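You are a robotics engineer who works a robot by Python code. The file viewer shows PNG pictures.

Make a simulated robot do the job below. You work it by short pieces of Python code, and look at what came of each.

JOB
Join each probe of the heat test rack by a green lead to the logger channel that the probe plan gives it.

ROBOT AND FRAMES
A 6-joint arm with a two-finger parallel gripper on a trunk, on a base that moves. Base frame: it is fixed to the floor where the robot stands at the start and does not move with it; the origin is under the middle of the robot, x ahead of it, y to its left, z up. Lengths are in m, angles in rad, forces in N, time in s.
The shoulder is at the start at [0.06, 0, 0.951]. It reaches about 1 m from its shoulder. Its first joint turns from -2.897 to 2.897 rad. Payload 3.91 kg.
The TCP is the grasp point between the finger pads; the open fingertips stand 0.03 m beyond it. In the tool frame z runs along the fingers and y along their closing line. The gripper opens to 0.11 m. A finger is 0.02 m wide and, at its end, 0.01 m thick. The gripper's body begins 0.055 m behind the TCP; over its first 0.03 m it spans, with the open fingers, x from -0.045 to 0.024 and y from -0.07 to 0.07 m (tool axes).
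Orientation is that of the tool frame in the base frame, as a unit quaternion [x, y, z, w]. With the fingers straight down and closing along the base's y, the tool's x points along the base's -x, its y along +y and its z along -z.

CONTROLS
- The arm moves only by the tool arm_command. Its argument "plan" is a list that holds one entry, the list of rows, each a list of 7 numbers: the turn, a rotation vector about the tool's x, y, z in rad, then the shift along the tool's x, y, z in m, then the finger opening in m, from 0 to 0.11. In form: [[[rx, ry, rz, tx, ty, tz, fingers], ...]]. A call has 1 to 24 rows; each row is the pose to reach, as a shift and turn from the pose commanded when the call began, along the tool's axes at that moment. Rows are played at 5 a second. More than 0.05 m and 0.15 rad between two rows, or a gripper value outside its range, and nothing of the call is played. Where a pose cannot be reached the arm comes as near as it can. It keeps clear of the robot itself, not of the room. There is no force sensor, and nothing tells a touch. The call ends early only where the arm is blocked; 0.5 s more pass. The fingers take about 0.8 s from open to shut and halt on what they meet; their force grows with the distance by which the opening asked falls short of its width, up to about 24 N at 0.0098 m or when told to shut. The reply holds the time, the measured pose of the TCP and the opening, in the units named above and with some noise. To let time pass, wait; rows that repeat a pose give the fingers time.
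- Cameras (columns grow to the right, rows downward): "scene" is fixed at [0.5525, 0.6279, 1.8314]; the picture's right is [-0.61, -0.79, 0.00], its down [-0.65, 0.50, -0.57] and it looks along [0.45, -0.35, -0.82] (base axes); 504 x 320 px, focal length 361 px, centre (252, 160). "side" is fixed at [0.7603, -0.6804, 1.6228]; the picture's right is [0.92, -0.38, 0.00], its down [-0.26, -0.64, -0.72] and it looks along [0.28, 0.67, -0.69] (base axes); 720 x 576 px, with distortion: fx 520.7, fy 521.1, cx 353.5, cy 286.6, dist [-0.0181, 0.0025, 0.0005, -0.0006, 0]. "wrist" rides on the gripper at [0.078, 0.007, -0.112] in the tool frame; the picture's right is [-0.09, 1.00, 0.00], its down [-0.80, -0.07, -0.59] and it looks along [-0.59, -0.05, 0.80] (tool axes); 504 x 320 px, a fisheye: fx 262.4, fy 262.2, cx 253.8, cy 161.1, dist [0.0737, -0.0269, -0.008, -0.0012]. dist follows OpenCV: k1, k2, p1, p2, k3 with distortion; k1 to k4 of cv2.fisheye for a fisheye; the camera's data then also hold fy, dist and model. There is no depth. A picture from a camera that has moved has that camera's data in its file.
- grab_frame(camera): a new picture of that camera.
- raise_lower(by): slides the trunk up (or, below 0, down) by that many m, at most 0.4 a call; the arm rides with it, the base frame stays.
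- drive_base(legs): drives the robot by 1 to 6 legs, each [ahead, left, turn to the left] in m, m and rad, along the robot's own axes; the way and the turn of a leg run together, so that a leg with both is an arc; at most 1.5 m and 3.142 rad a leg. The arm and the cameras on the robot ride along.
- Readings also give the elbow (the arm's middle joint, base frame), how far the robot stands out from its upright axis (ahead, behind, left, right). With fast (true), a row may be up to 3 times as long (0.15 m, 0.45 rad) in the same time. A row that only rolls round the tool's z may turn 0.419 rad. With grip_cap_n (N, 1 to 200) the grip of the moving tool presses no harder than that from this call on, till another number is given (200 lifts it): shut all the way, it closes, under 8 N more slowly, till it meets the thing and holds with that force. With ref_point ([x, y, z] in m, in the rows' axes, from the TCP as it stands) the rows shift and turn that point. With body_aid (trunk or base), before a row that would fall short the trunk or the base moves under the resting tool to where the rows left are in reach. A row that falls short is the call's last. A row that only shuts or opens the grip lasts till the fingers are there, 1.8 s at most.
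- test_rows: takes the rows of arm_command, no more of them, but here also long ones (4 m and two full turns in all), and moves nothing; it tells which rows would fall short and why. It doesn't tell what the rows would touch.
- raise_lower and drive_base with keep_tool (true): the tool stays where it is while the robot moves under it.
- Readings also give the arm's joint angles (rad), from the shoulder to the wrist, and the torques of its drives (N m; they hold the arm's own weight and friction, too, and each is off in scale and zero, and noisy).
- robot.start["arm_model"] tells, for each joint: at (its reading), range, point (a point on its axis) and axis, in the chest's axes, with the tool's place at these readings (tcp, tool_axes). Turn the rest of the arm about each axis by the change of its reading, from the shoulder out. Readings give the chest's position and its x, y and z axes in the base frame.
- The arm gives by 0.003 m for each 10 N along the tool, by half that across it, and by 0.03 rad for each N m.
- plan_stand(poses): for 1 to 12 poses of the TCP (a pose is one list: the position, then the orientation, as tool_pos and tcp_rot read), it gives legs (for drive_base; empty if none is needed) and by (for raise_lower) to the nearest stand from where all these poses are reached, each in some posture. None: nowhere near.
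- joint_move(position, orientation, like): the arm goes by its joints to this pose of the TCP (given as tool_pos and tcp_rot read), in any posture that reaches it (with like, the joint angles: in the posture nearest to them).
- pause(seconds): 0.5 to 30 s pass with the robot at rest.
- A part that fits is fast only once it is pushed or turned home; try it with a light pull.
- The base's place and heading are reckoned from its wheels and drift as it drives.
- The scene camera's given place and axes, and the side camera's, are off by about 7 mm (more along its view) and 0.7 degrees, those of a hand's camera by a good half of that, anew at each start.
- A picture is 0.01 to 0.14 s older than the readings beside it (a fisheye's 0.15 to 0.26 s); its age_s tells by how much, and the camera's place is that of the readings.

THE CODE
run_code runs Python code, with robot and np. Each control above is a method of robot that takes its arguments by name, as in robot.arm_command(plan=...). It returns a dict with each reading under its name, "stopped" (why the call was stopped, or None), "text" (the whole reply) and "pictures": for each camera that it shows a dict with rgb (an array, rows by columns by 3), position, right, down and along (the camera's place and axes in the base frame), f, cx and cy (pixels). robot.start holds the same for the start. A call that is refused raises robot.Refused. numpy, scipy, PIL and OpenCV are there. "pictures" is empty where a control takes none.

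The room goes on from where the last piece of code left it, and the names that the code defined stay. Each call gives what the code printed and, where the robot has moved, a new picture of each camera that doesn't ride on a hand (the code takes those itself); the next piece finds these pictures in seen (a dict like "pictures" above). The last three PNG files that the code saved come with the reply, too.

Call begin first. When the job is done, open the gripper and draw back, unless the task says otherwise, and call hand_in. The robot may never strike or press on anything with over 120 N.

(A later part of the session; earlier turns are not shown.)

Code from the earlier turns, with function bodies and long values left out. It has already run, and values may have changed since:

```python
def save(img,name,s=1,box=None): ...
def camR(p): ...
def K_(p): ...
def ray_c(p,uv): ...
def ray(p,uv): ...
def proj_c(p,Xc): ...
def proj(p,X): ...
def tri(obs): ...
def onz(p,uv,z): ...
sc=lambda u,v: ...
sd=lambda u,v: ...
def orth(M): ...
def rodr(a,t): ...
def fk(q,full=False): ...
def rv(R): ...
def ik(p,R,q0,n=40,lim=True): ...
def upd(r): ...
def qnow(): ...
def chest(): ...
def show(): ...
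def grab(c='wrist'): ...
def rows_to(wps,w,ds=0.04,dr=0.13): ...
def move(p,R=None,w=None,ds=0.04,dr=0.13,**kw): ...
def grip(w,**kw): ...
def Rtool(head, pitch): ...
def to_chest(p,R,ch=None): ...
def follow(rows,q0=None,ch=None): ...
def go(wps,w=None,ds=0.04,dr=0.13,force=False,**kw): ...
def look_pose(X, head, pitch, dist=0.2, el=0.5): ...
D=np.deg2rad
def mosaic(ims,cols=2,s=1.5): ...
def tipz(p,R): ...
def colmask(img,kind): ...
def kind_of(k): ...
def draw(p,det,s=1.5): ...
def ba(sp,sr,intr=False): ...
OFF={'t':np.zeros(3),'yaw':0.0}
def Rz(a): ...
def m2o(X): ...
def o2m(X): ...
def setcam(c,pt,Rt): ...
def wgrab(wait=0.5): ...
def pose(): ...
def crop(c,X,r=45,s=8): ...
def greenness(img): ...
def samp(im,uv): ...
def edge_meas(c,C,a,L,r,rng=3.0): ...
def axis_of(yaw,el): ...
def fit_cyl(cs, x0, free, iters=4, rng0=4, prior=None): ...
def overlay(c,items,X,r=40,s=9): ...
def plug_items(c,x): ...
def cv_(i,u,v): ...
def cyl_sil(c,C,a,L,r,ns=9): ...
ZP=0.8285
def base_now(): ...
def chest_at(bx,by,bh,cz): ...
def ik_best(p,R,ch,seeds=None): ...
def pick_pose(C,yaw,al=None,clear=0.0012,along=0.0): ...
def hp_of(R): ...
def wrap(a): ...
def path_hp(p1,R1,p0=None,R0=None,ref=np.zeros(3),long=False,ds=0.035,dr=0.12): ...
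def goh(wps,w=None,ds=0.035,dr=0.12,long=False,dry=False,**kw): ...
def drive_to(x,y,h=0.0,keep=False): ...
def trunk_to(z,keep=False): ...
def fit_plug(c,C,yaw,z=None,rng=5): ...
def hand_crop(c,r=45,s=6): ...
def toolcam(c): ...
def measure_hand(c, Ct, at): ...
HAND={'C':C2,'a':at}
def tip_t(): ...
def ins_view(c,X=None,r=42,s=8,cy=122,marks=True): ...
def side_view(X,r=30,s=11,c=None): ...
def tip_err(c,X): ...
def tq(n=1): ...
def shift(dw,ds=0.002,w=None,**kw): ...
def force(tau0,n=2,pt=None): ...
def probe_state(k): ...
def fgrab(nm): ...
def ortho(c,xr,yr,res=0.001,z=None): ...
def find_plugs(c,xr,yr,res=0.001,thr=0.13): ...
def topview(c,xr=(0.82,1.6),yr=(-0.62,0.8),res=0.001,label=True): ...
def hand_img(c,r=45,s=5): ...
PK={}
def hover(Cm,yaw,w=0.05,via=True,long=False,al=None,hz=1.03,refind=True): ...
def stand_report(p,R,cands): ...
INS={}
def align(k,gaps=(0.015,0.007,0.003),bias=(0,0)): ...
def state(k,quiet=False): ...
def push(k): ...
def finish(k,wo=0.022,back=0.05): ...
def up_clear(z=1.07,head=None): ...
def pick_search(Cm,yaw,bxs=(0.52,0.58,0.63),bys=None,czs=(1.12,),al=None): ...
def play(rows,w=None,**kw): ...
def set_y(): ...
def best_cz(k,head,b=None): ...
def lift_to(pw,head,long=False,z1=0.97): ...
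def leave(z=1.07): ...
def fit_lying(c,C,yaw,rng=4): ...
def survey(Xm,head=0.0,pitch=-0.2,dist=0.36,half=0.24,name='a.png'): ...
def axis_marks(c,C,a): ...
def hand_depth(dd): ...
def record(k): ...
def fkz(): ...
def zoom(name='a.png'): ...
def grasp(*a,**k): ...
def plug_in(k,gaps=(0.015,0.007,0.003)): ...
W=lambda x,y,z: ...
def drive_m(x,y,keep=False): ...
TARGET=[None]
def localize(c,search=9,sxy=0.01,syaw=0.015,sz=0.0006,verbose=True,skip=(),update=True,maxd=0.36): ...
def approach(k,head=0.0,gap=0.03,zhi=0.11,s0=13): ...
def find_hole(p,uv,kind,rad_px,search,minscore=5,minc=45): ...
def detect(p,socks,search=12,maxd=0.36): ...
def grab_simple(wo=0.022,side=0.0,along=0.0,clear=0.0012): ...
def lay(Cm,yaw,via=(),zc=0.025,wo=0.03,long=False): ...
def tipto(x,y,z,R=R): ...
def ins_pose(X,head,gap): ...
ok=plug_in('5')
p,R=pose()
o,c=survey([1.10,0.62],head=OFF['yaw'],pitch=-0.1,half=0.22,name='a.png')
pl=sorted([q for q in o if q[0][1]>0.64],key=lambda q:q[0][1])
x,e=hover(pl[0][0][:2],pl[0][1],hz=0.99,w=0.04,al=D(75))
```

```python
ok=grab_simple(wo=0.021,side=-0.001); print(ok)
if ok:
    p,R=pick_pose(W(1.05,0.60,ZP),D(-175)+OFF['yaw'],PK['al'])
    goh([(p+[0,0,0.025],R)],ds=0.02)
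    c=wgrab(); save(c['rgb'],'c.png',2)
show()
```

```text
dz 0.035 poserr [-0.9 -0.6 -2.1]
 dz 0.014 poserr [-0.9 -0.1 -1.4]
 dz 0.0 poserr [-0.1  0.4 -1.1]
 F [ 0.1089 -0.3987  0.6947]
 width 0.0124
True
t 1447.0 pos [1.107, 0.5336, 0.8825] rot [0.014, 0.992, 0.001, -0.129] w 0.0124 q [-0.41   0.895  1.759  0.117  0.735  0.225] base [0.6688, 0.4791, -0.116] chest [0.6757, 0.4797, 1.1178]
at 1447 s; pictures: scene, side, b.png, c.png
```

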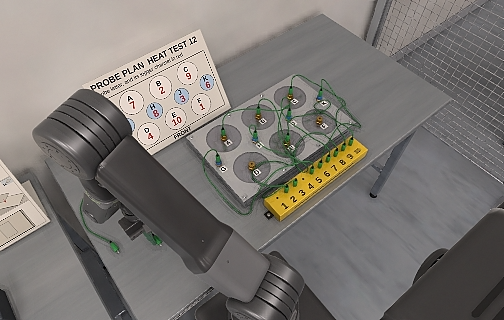

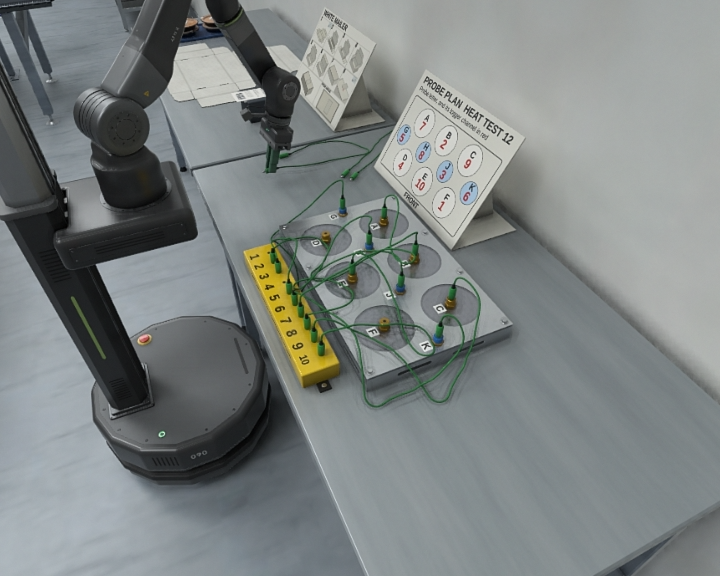

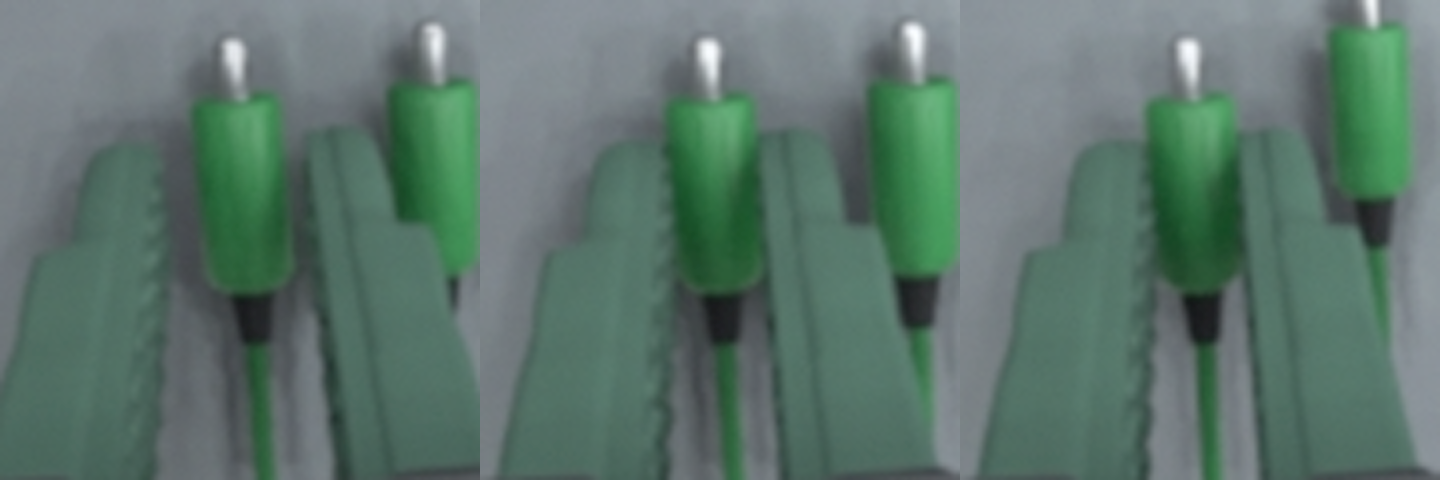

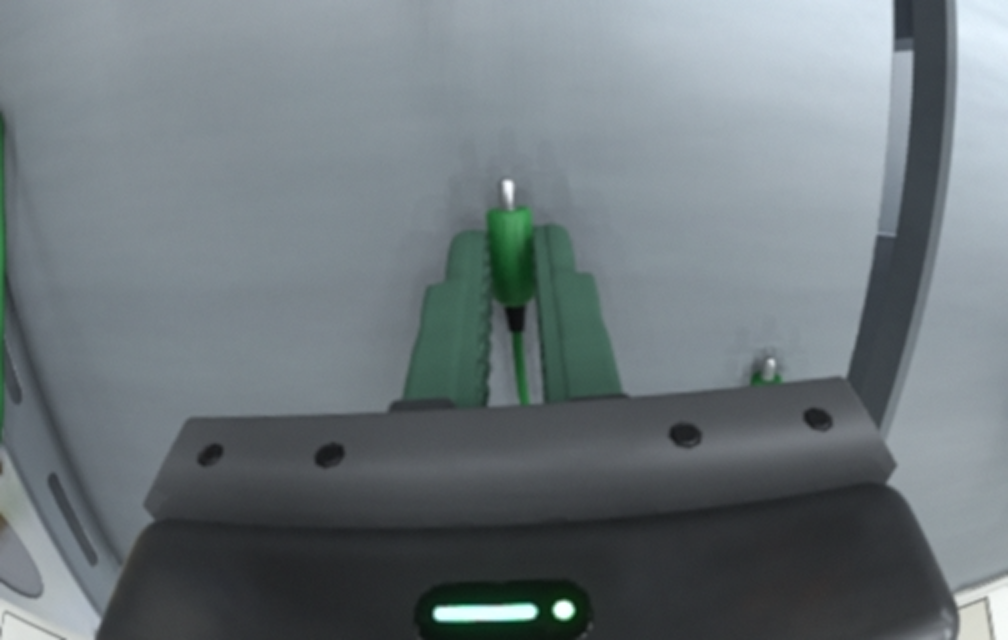

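```python
lay([1.0,0.49],D(-170))
p,R=pose(); goh([(np.array([p[0],p[1],0.99]),R)])
o,c=survey([1.08,0.6],head=OFF['yaw'],pitch=-0.1,half=0.22,name='a.png')
pl=sorted([q for q in o if q[0][1]>0.64],key=lambda q:q[0][1]); print(pl)
x,e=hover(pl[0][0][:2],pl[0][1],hz=0.99,w=0.04,al=D(75)); print(x,e); show()
save(hand_img(PK['c'],80,3),'b.png')
```

```text
0 [1.2711 0.5157] -144 414
1 [1.2542 0.5392] -145 442
2 [1.1228 0.7089] -173 363
3 [1.0009 0.4917] -163 365
[(array([1.1228, 0.7089, 0.8285]), np.float64(-3.019703615074607), 362.6)]
found [-0.4544 -0.3386  0.    ] -0.8102703198312857
hover fit [1.1813 0.6334 0.8285 3.1194 0.     0.0279 0.0064] 0.09 30
[1.1813 0.6334 0.8285 3.1194 0.     0.0279 0.0064] 0.09250798321277555
t 1458.6 pos [1.1918, 0.6343, 0.9088] rot [-0.006, 0.992, -0.001, -0.129] w 0.0406 q [-0.546  0.953  1.422  0.122  1.007  0.34 ] base [0.6688, 0.4791, -0.116] chest [0.675, 0.4809, 1.1177]
at 1459 s; pictures: scene, side, a.png, b.png
```

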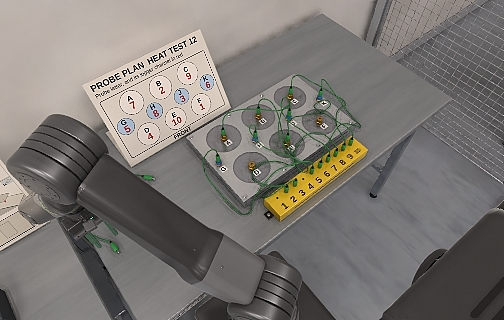

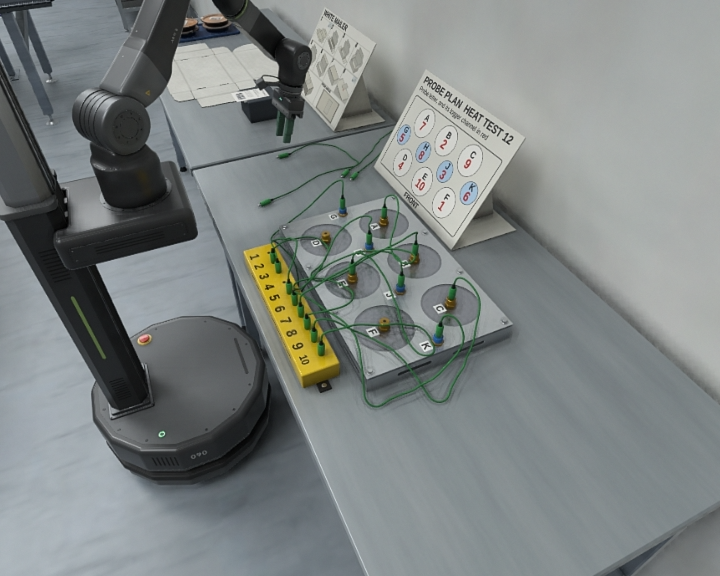

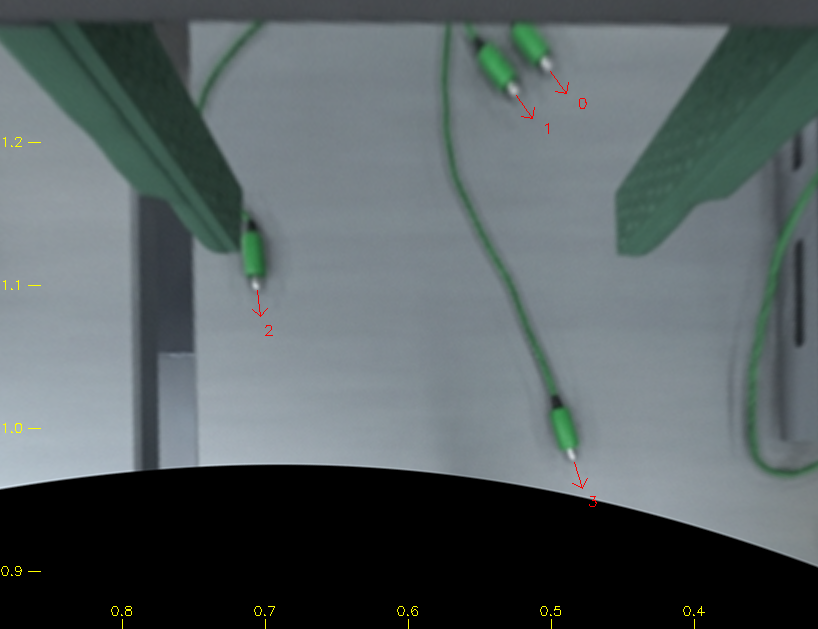

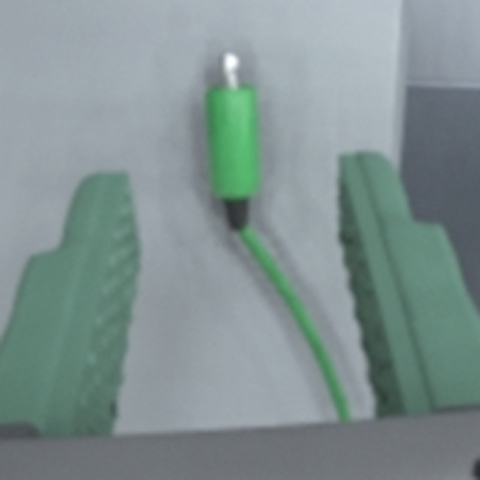

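```python
ok=grab_simple(wo=0.024); print(ok)
if ok:
    lay([1.0,0.585],D(172))
    p,R=pose(); goh([(np.array([p[0],p[1],0.99]),R)])
    o,c=survey([1.08,0.56],head=OFF['yaw'],pitch=-0.1,half=0.22,name='a.png')
show()
```

```text
dz 0.035 poserr [-0.2  1.5 -1. ]
 dz 0.014 poserr [-0.6 -0.2  1.2]
 dz 0.0 poserr [ 0.1 -0.9  0. ]
 F [0.2597 0.069  0.2933]
 width 0.0125
True
0 [1.2723 0.5166] -145 409
1 [1.2544 0.5395] -145 422
2 [1.0017 0.4905] -161 365
3 [1.0006 0.5853] 172 336
t 1475.3 pos [1.1004, 0.4851, 1.06] rot [0.057, 0.997, 0.001, -0.048] w 0.1102 q [-0.314  0.426  1.826  0.031  0.983  0.295] base [0.6688, 0.4791, -0.116] chest [0.6747, 0.4795, 1.1177]
at 1475 s; pictures: scene, side, b.png, a.png
```

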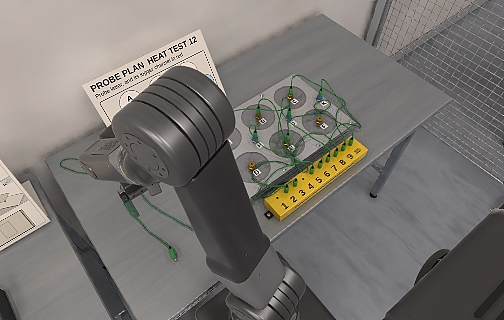

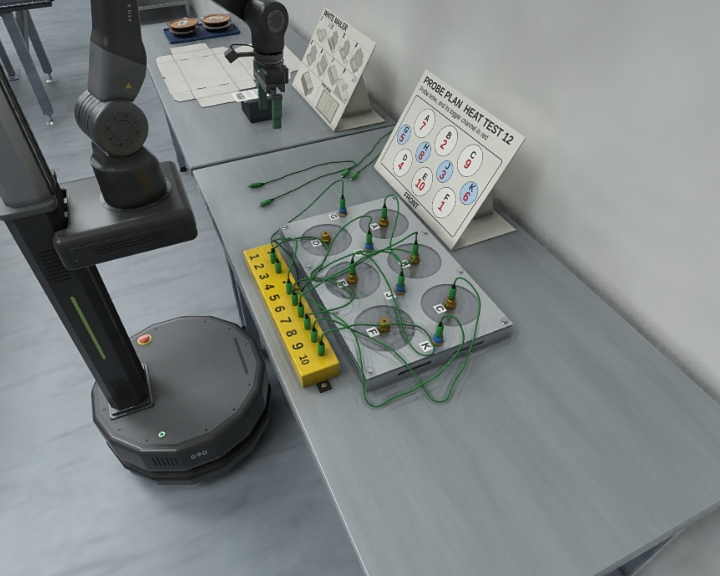

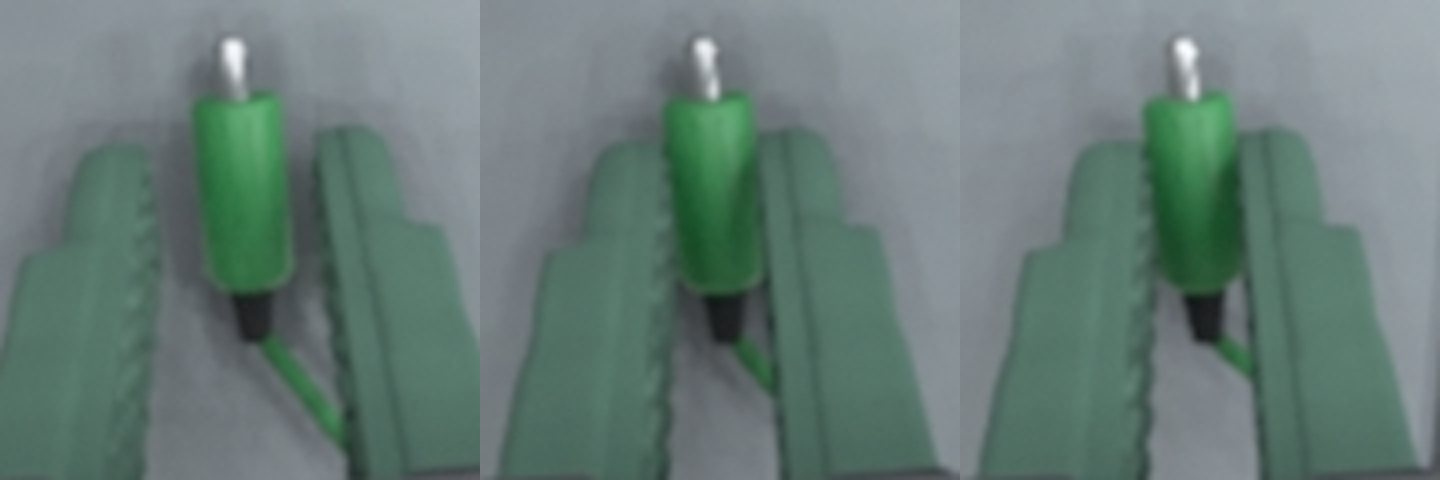

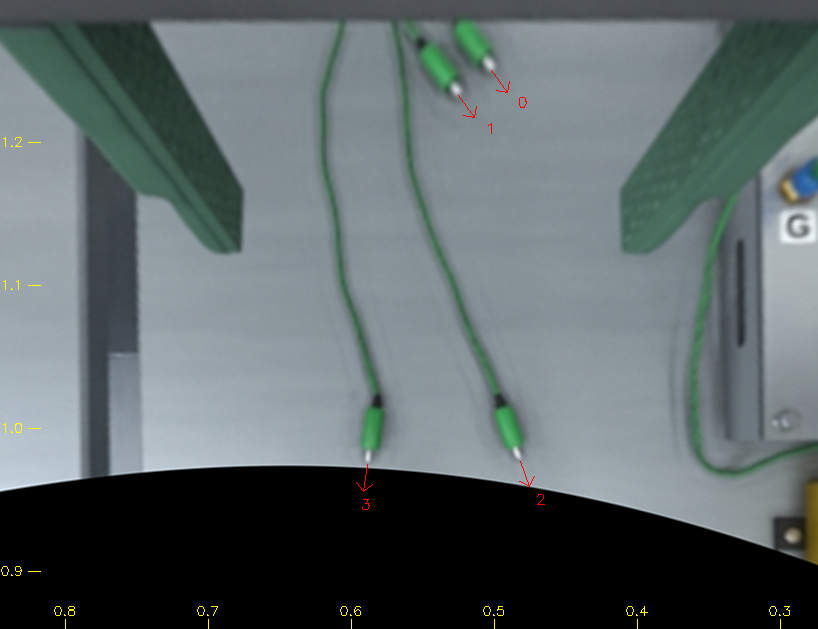

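```python
Cm=[1.0017,0.4905]; yaw=D(-161)
pick_search(Cm,yaw,bxs=(0.52,0.56,0.6),bys=(0.45,0.52))
drive_m(0.56,0.5)
x,e=hover(Cm,yaw,hz=0.99,w=0.04); print(x,e)
ok=False
if e<0.45: ok=grasp()
print(ok,HAND['C'],HAND['a']); show()
```

```text
0.52 0.45 1.12 [-0.27  1.31  1.14 -0.05  1.62 -0.04] 0.39 0.23
   0.52 0.52 1.12 [-0.16  1.3   1.18 -0.14  1.58 -0.11] 0.43 0.27
   0.56 0.45 1.12 [-0.29  1.27  1.28 -0.03  1.52 -0.02] 0.49 0.32
   0.56 0.52 1.12 [-0.17  1.26  1.33 -0.13  1.48 -0.09] 0.53 0.36
   0.6 0.45 1.12 [-0.32  1.23  1.41 -0.01  1.42 -0.01] 0.58 0.4
   0.6 0.52 1.12 [-0.18  1.22  1.46 -0.12  1.38 -0.07] 0.63 0.44
found [-1.7685 -0.413   0.    ] 0.23184109032995454
hover fit [ 1.0358  0.4302  0.8285 -2.926   0.      0.026   0.0064] 0.18 30
[ 1.0358  0.4302  0.8285 -2.926   0.      0.026   0.0064] 0.18254979158359583
 dz 0.025 fit d [ 0.3 -0.2] 0.6 L 25.6 0.19 poserr [ 0.5  0.5 -0.1]
 dz 0.008 fit d [-0.5 -1.2] -1.0 L 25.3 0.24 poserr [ 0.2 -1.7  0. ]
 dz 0.0 fit d [-1.1  1. ] 0.6 L 25.3 0.22 poserr [-0.3  1.6  1.4]
 width 0.0125 0.0125 z cam/fk -0.9 -0.5 closed [-5.1181  0.8    26.9776] lifted [-5.1288  0.8    26.9633] y -0.0 lean 36.7 len 30.37 41.27
True [-0.0051  0.0009  0.027 ] [0.5982 0.     0.8013]
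t 1488.2 pos [1.0552, 0.4328, 0.879] rot [-0.096, 0.888, -0.046, -0.446] w 0.0125 q [-0.208  1.189  1.358 -0.093  1.522 -0.07 ] base [0.6016, 0.4891, -0.118] chest [0.606, 0.4893, 1.1191]
at 1488 s; pictures: scene, side, b.png
```

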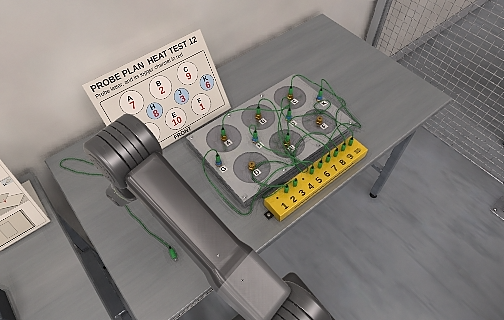

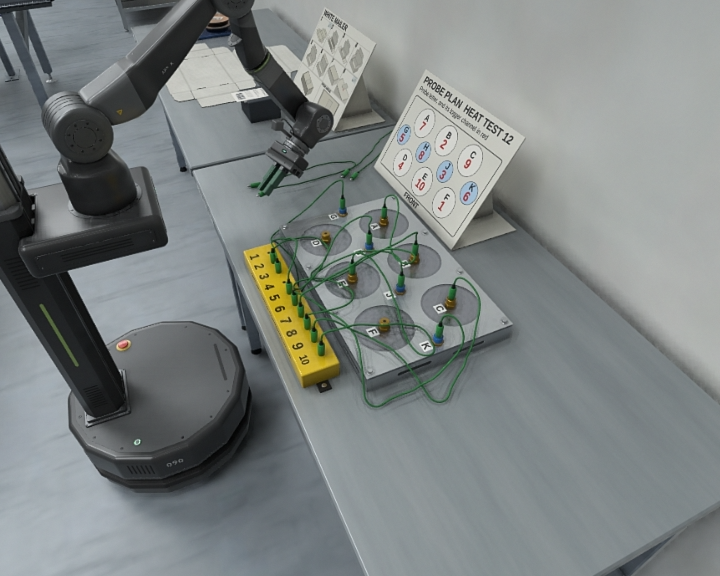

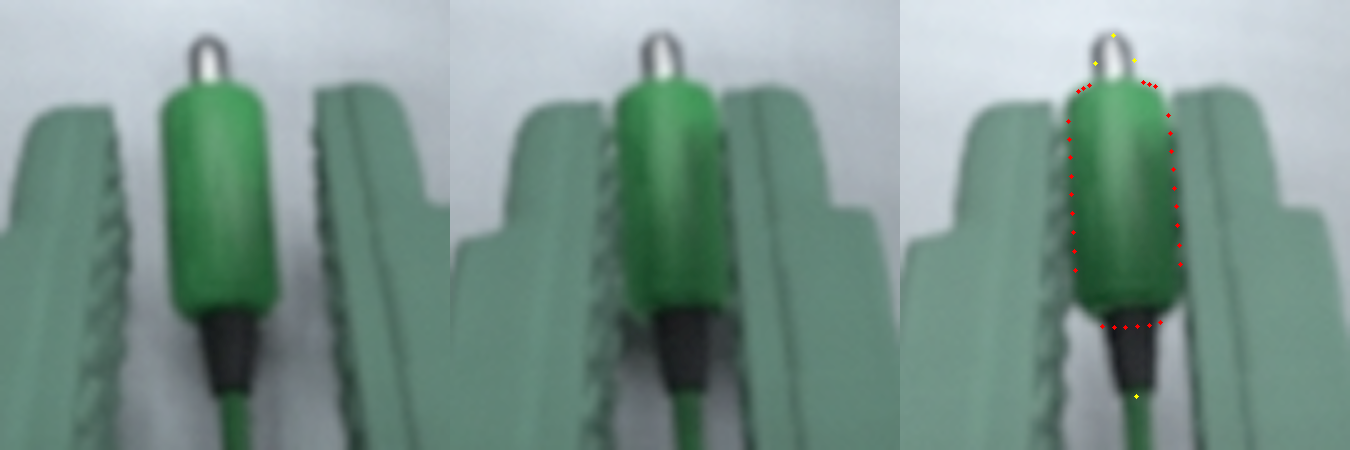

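```python
p1,R1=pose()
goh([(np.array([p1[0],p1[1],0.95]),R1)])
goh([(W(0.96,0.40,1.03),Rtool(OFF['yaw'],0))])
drive_m(0.42,0.19,True); show()
goh([(W(0.92,0.30,1.05),Rtool(OFF['yaw'],0.2))])
b=best_cz('1',OFF['yaw']); print(b)
trunk_to(b[1],keep=True); show()
ok=approach('1',s0=16); print(ok); show()
```

```text
t 1499.6 pos [0.982, 0.341, 1.0289] rot [0.057, 0.998, 0.0, 0.002] w 0.0125 q [-0.545  0.712  1.447 -0.002  0.979  0.543] base [0.4255, 0.1941, -0.12] chest [0.4269, 0.1916, 1.1168]
(np.float64(0.834), np.float64(0.78), array([-0.3667,  0.087 ,  1.853 , -0.3689,  0.6268,  0.5984]))
t 1506.2 pos [0.9347, 0.2483, 1.0508] rot [0.056, 0.994, -0.004, 0.099] w 0.0125 q [-0.436  0.23   1.105 -0.08   1.627  0.422] base [0.4256, 0.1942, -0.12] chest [0.4258, 0.1916, 0.7814]
loc {'1': 0.09, '4': 0.11} d(mm,mrad) [-5.39 -3.98 -0.16  0.07 -0.01 -9.14]
loc {'1': 0.03, '4': 0.21} d(mm,mrad) [ 0.67 -1.13 -1.32  0.37 -0.04 -1.14]
approach 1 [-0.7  2.  30.1] q [-0.37  0.04  1.78 -0.32  0.75  0.55]
True
t 1510.1 pos [0.9203, 0.1895, 0.9339] rot [0.055, 0.948, -0.017, 0.313] w 0.0125 q [-0.374  0.037  1.775 -0.321  0.752  0.545] base [0.4256, 0.1942, -0.12] chest [0.4255, 0.1914, 0.7815]
at 1510 s; pictures: scene, side, c.png
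```

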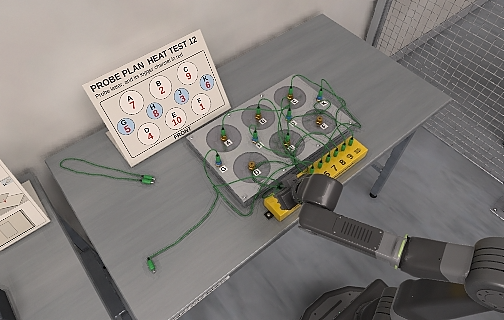

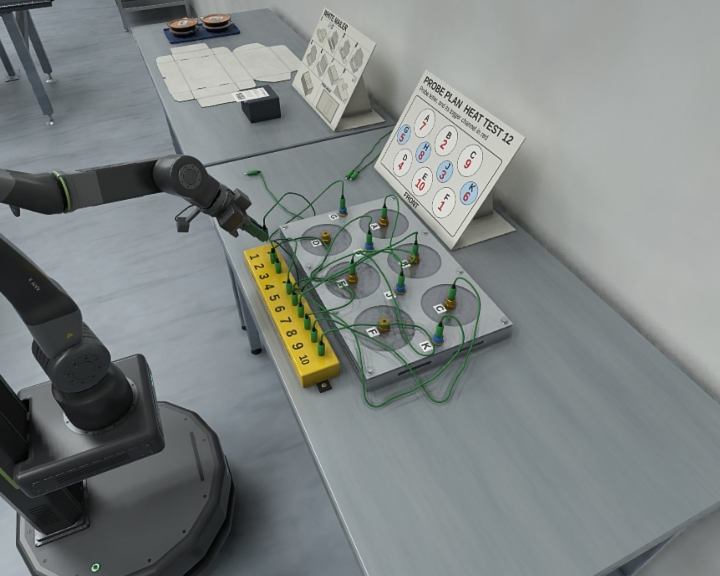

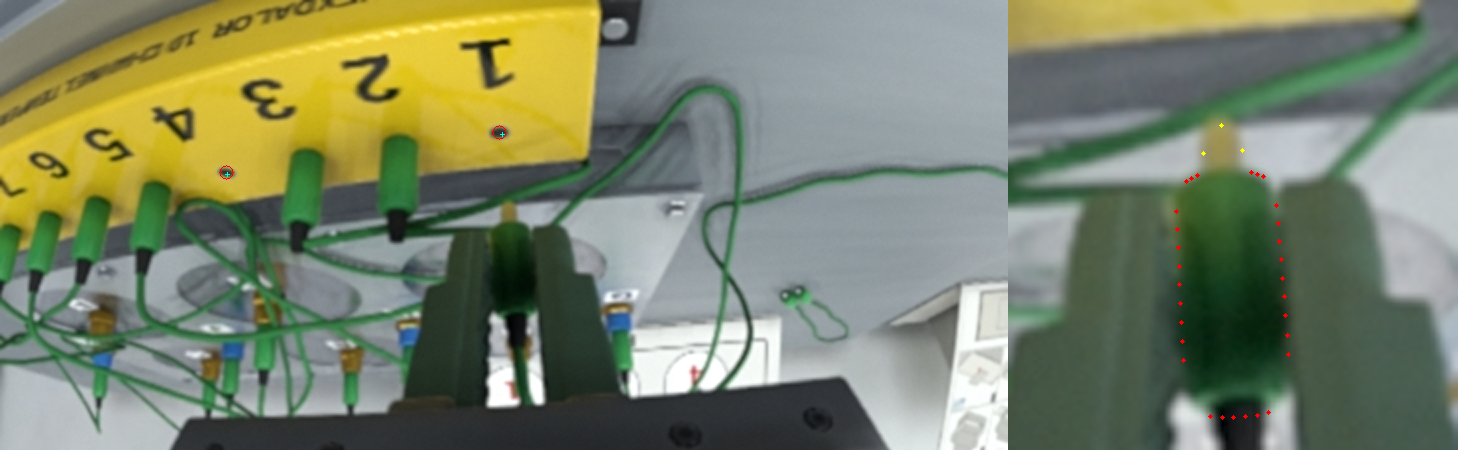

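```python
ok=plug_in('1'); print(ok)
if ok:
    record('1'); leave(1.12); trunk_to(1.12,keep=True); TARGET[0]=None
show()
```

```text
gap 0.015 tip [-0.28  0.36 14.58] holes ['1', '4']
 gap 0.007 tip [-0.08  0.23  6.9 ] holes ['1', '4']
 gap 0.003 tip [0.13 0.56 3.45] holes ['1', '4']
  tip [ 0.06  0.05 -0.83] F [-1.6  1.6  1.2] 
  tip [ 0.33  0.09 -2.66] F [-2.2  1.8  4.2] 
  tip [ 0.41 -0.1  -3.97] F [0.4 0.1 6.4] 
  tip [ 0.66 -0.2  -5.34] F [-1.  -0.8 10. ] 
  tip [-0.17  0.07 -9.23] F [-1.3 -0.2  8.6] (no holes)
  tip [-0.19  0.11 -7.93] F [-0.9 -2.1 14.3] (no holes)
  blocked
False
t 1525.9 pos [0.9204, 0.1879, 0.8951] rot [0.053, 0.945, -0.02, 0.322] w 0.0125 q [-0.367  0.075  1.883 -0.401  0.595  0.63 ] base [0.4256, 0.1942, -0.12] chest [0.4259, 0.191, 0.7816]
at 1526 s; pictures: scene, side, a.png
```

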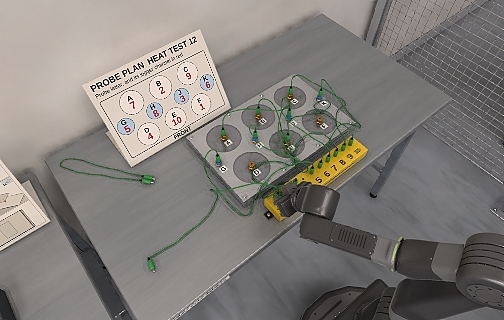

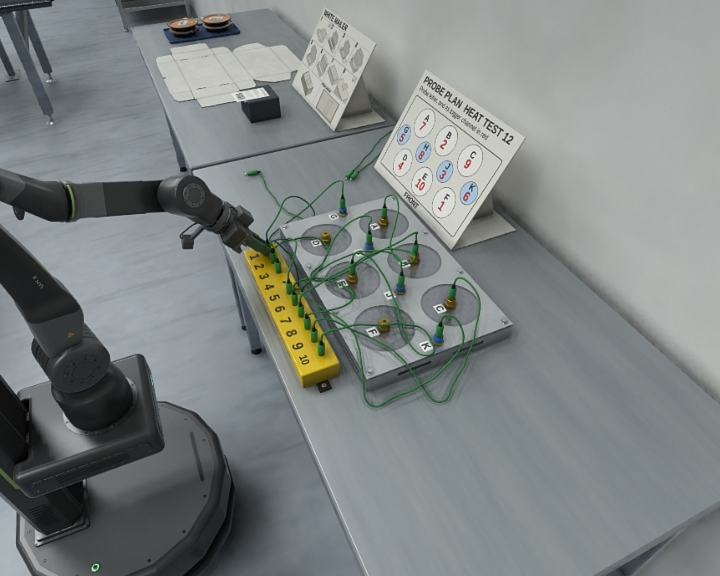

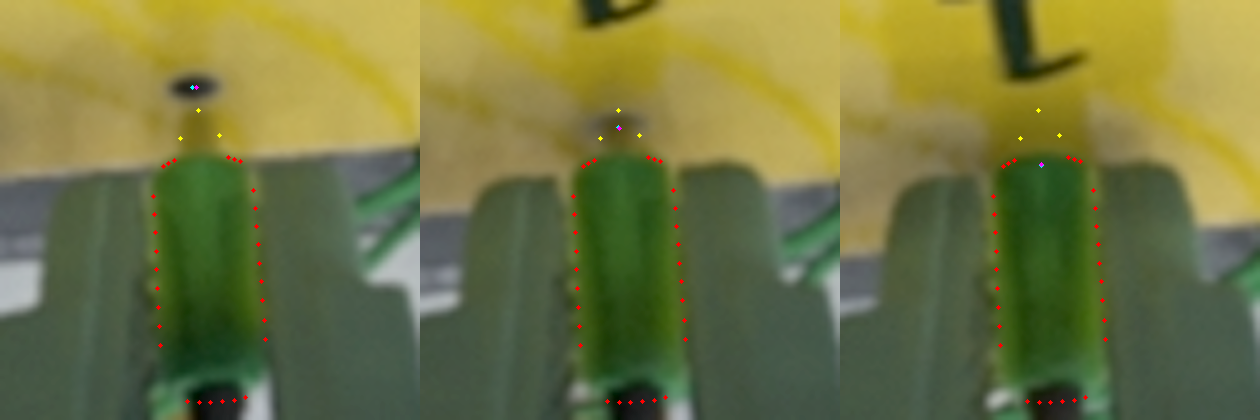

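```python
cs=[wgrab() for i in range(4)]
for c in cs: print(np.round(tip_err(c,INS['S']['1'])*1e3,2))
save(cs[-1]['rgb'],'c.png',3)
zoom('b.png')
```

```text
[-0.19  0.12 -7.87]
[-0.19  0.12 -7.87]
[-0.19  0.12 -7.94]
[-0.19  0.12 -7.94]
at 1528 s; pictures: scene, side, c.png, b.png
```

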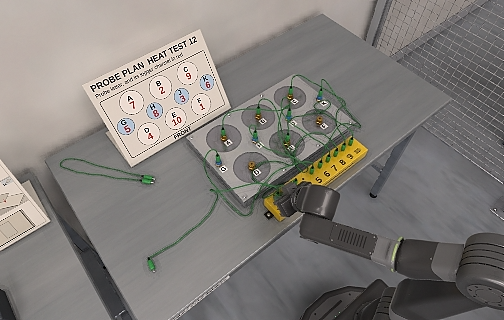

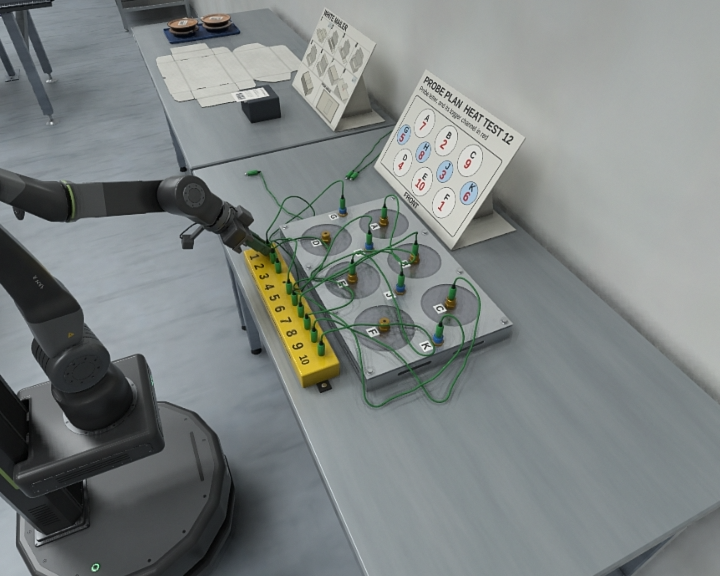

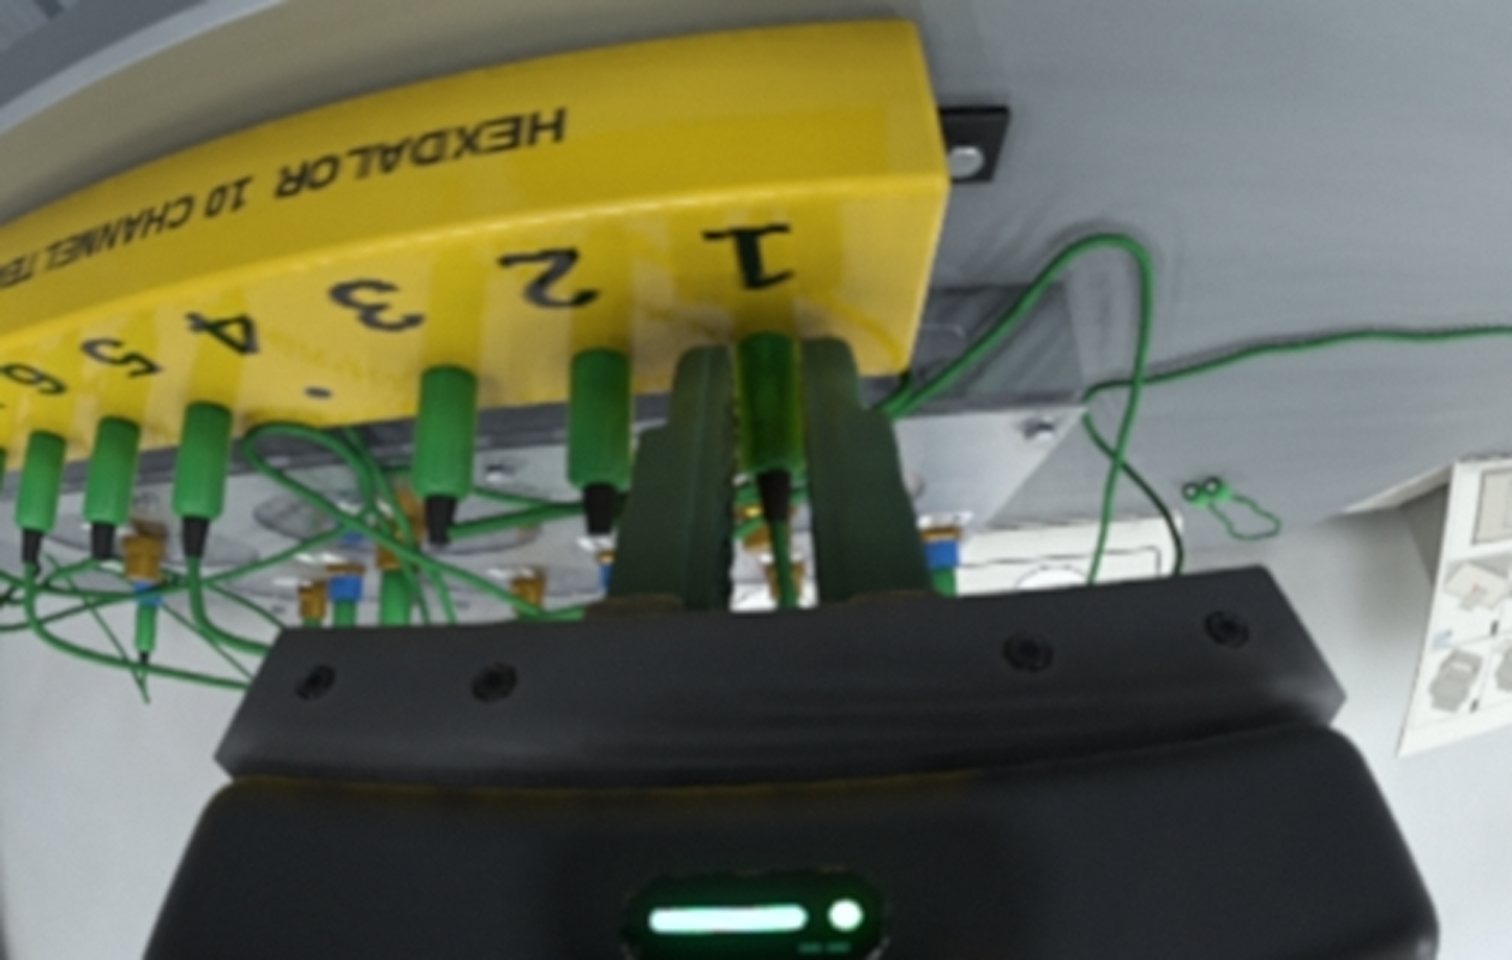

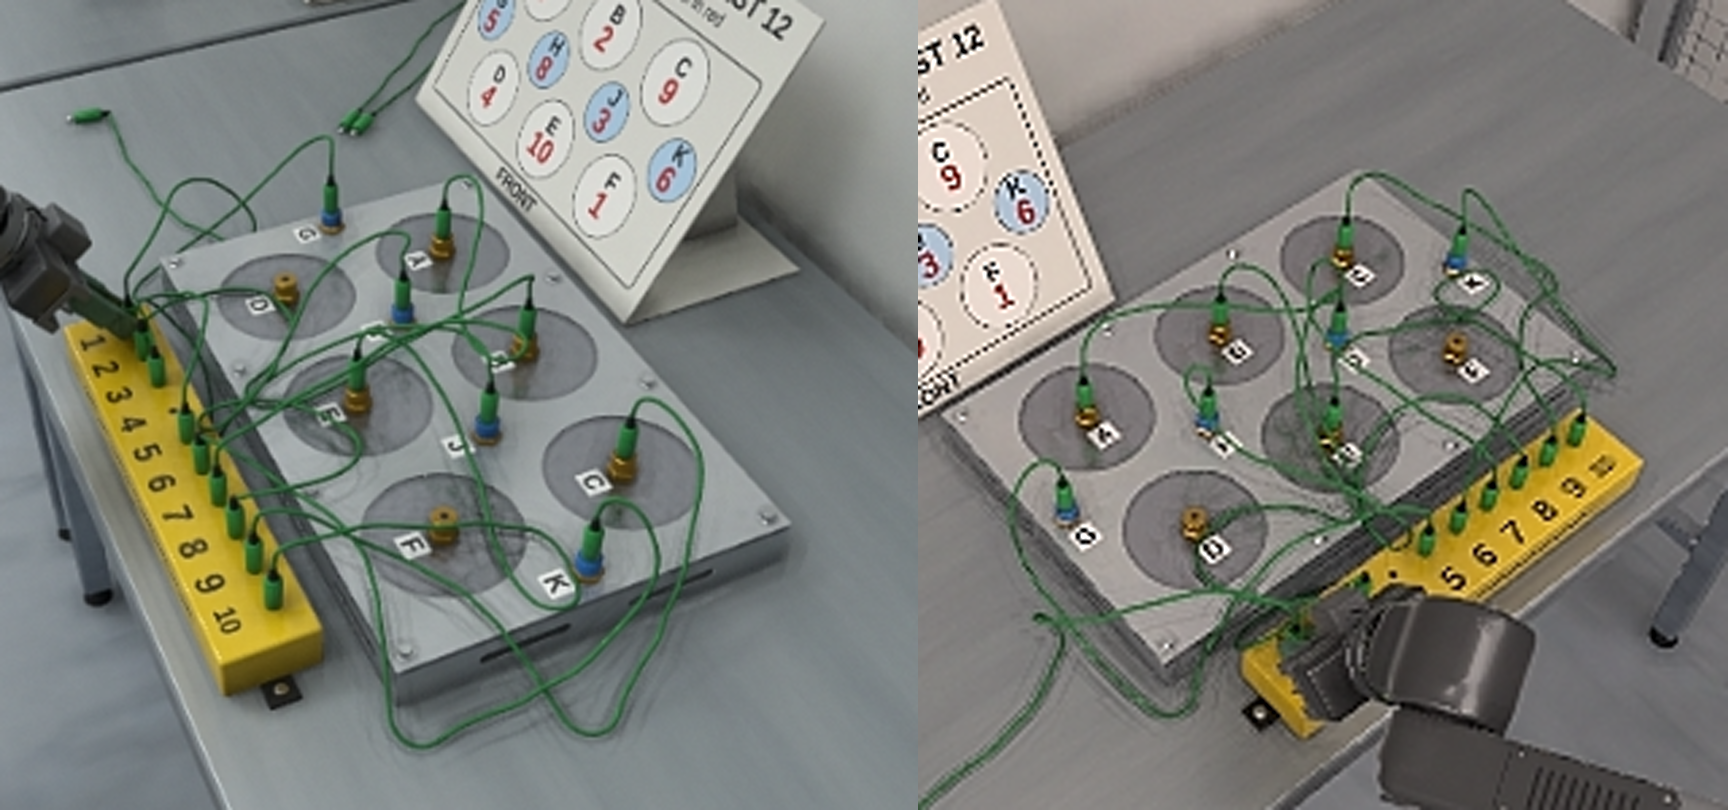

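```python
c0=wgrab()
ok=finish('1'); print(ok)
c=wgrab(); save(np.vstack([c0['rgb'][60:220],c['rgb'][20:220]]),'c.png',3)
```

```text
tip [-0.11 -0.25 -8.25] F [-2.   1.6  2.7] (no holes)
  tip [-0.16  1.17 -8.62] F [-2.8  3.8 -3.9] (no holes)
  pull test -3.9 N, rose -0.69 mm -> True
  tip [-0.04  0.05 -9.34] F [-0.5 -1.7 12.6] (no holes)
True
at 1537 s; pictures: scene, side, a.png, c.png
```

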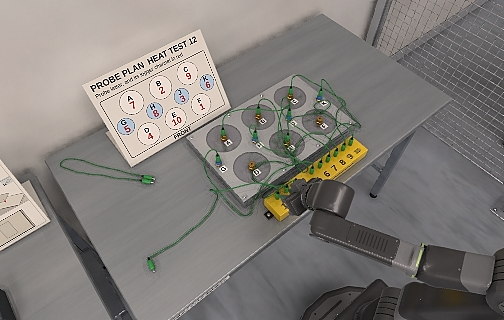

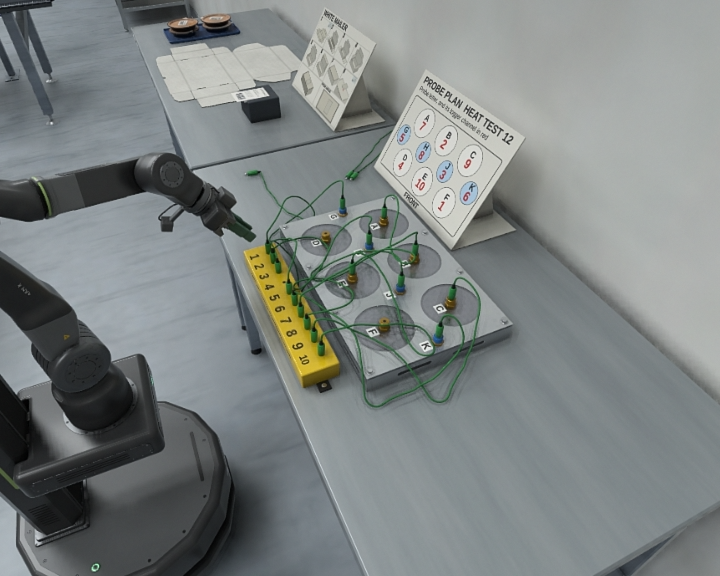

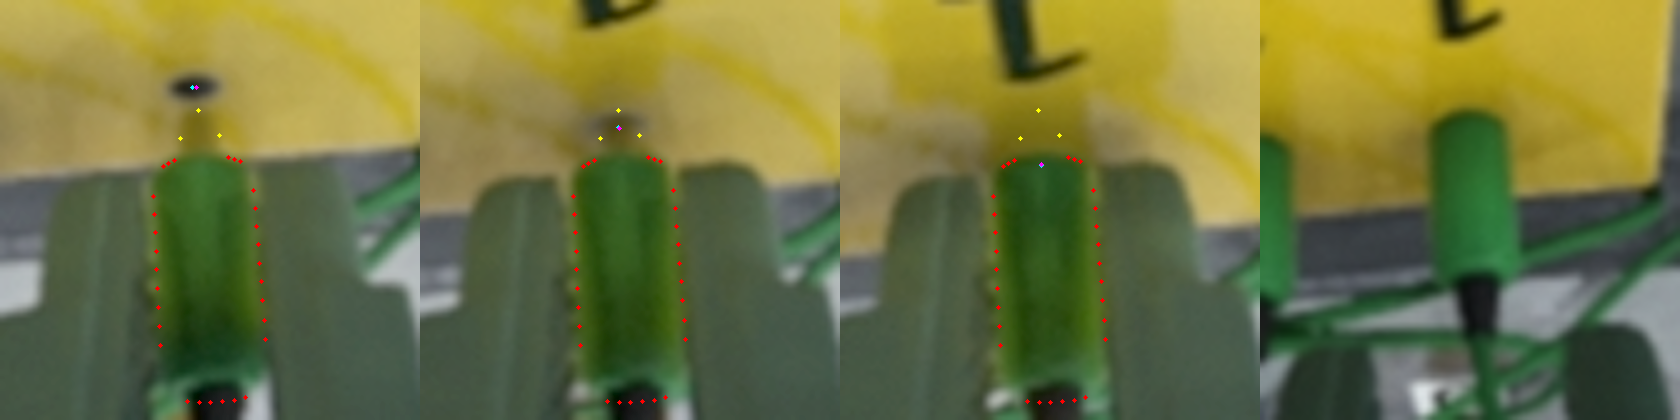

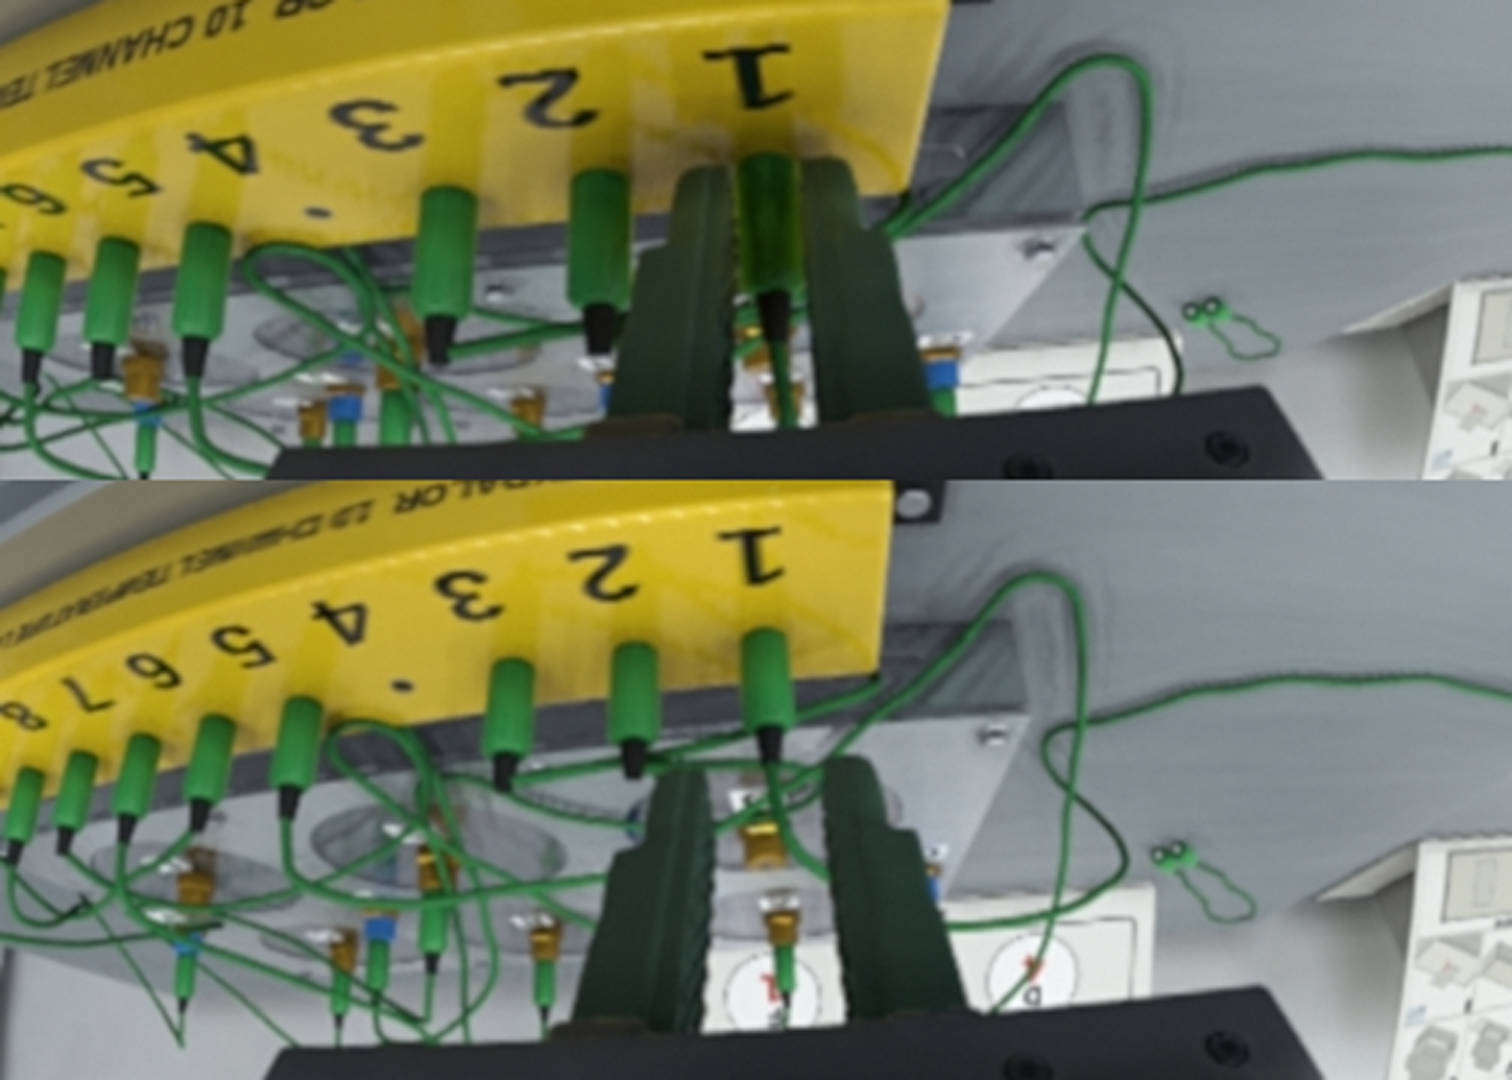

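```python
record('1'); leave(1.12); trunk_to(1.12,keep=True); TARGET[0]=None
drive_m(0.56,0.45)
o,c=survey([1.05,0.48],head=OFF['yaw'],pitch=-0.15,half=0.24,name='a.png')
show()
```

```text
rec ('1', array([-0.0051,  0.0009,  0.027 ]), np.float64(30.37244330238144), np.float64(41.28071248909757), array([-0.0418,  0.0521, -9.3425]))
0 [1.0055 0.6478] 172 368
1 [0.9827 0.2041] 49 699
t 1549.4 pos [1.0732, 0.4038, 1.0599] rot [0.062, 0.995, 0.006, -0.074] w 0.1098 q [-0.19   0.55   1.63   0.035  1.105  0.18 ] base [0.5948, 0.4418, -0.115] chest [0.5935, 0.4385, 1.1187]
at 1549 s; pictures: scene, side, a.png
```

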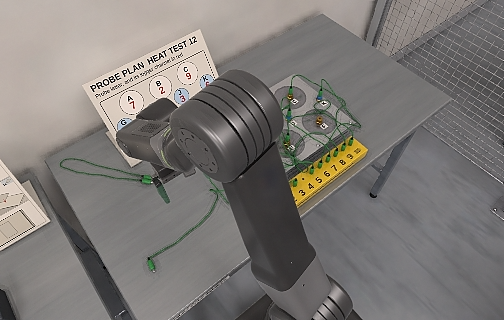

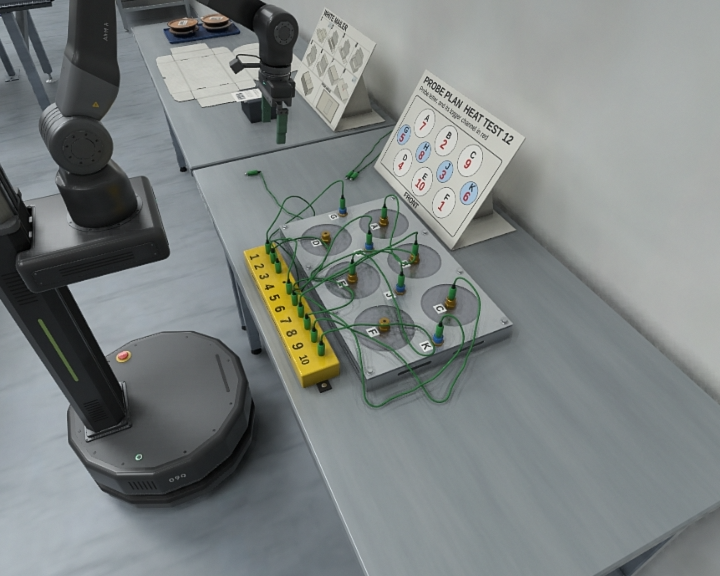

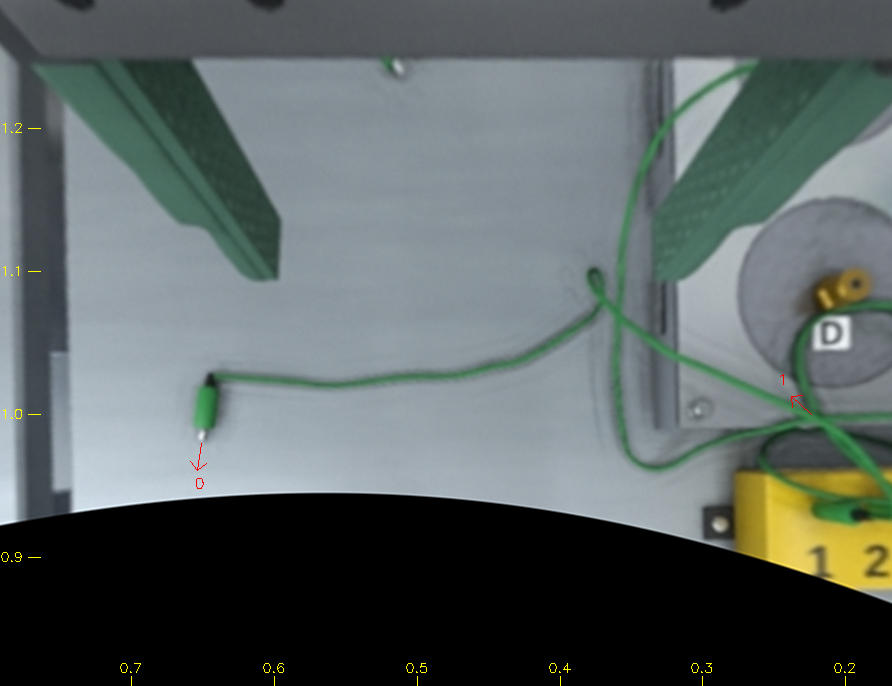

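```python
Cm=[1.0055,0.6478]; yaw=D(172)
drive_m(0.57,0.56)
x,e=hover(Cm,yaw,hz=0.99,w=0.04); print(x,e)
ok=False
if e<0.45: ok=grasp()
print(ok,HAND['C'],HAND['a']); show()
```

```text
found [0.3324 1.4551 0.    ] -0.18397079443384642
hover fit [1.0608 0.5829 0.8285 2.869  0.     0.0258 0.0064] 0.15 30
[1.0608 0.5829 0.8285 2.869  0.     0.0258 0.0064] 0.1491564882702558
 dz 0.025 fit d [-0.2  0.6] 0.4 L 25.8 0.21 poserr [-0.9  0.8  0.1]
 dz 0.008 fit d [ 0.4 -0.3] 0.0 L 25.4 0.28 poserr [0.5 0.6 1. ]
 dz 0.0 fit d [-2.   0.3] -0.2 L 25.2 0.28 poserr [-1.2  0.2 -0.1]
 width 0.0128 0.0128 z cam/fk 0.2 0.1 closed [-5.2857  0.8    27.9012] lifted [-5.3063  0.8    27.8737] y 0.1 lean 36.9 len 30.34 41.52
True [-0.0053  0.001   0.0279] [0.5998 0.     0.8002]
t 1563.1 pos [1.0801, 0.5777, 0.8793] rot [0.117, 0.886, 0.058, -0.444] w 0.0128 q [-0.222  1.19   1.257  0.29   1.587  0.232] base [0.6173, 0.547, -0.115] chest [0.6179, 0.5475, 1.1188]
at 1563 s; pictures: scene, side, b.png
```

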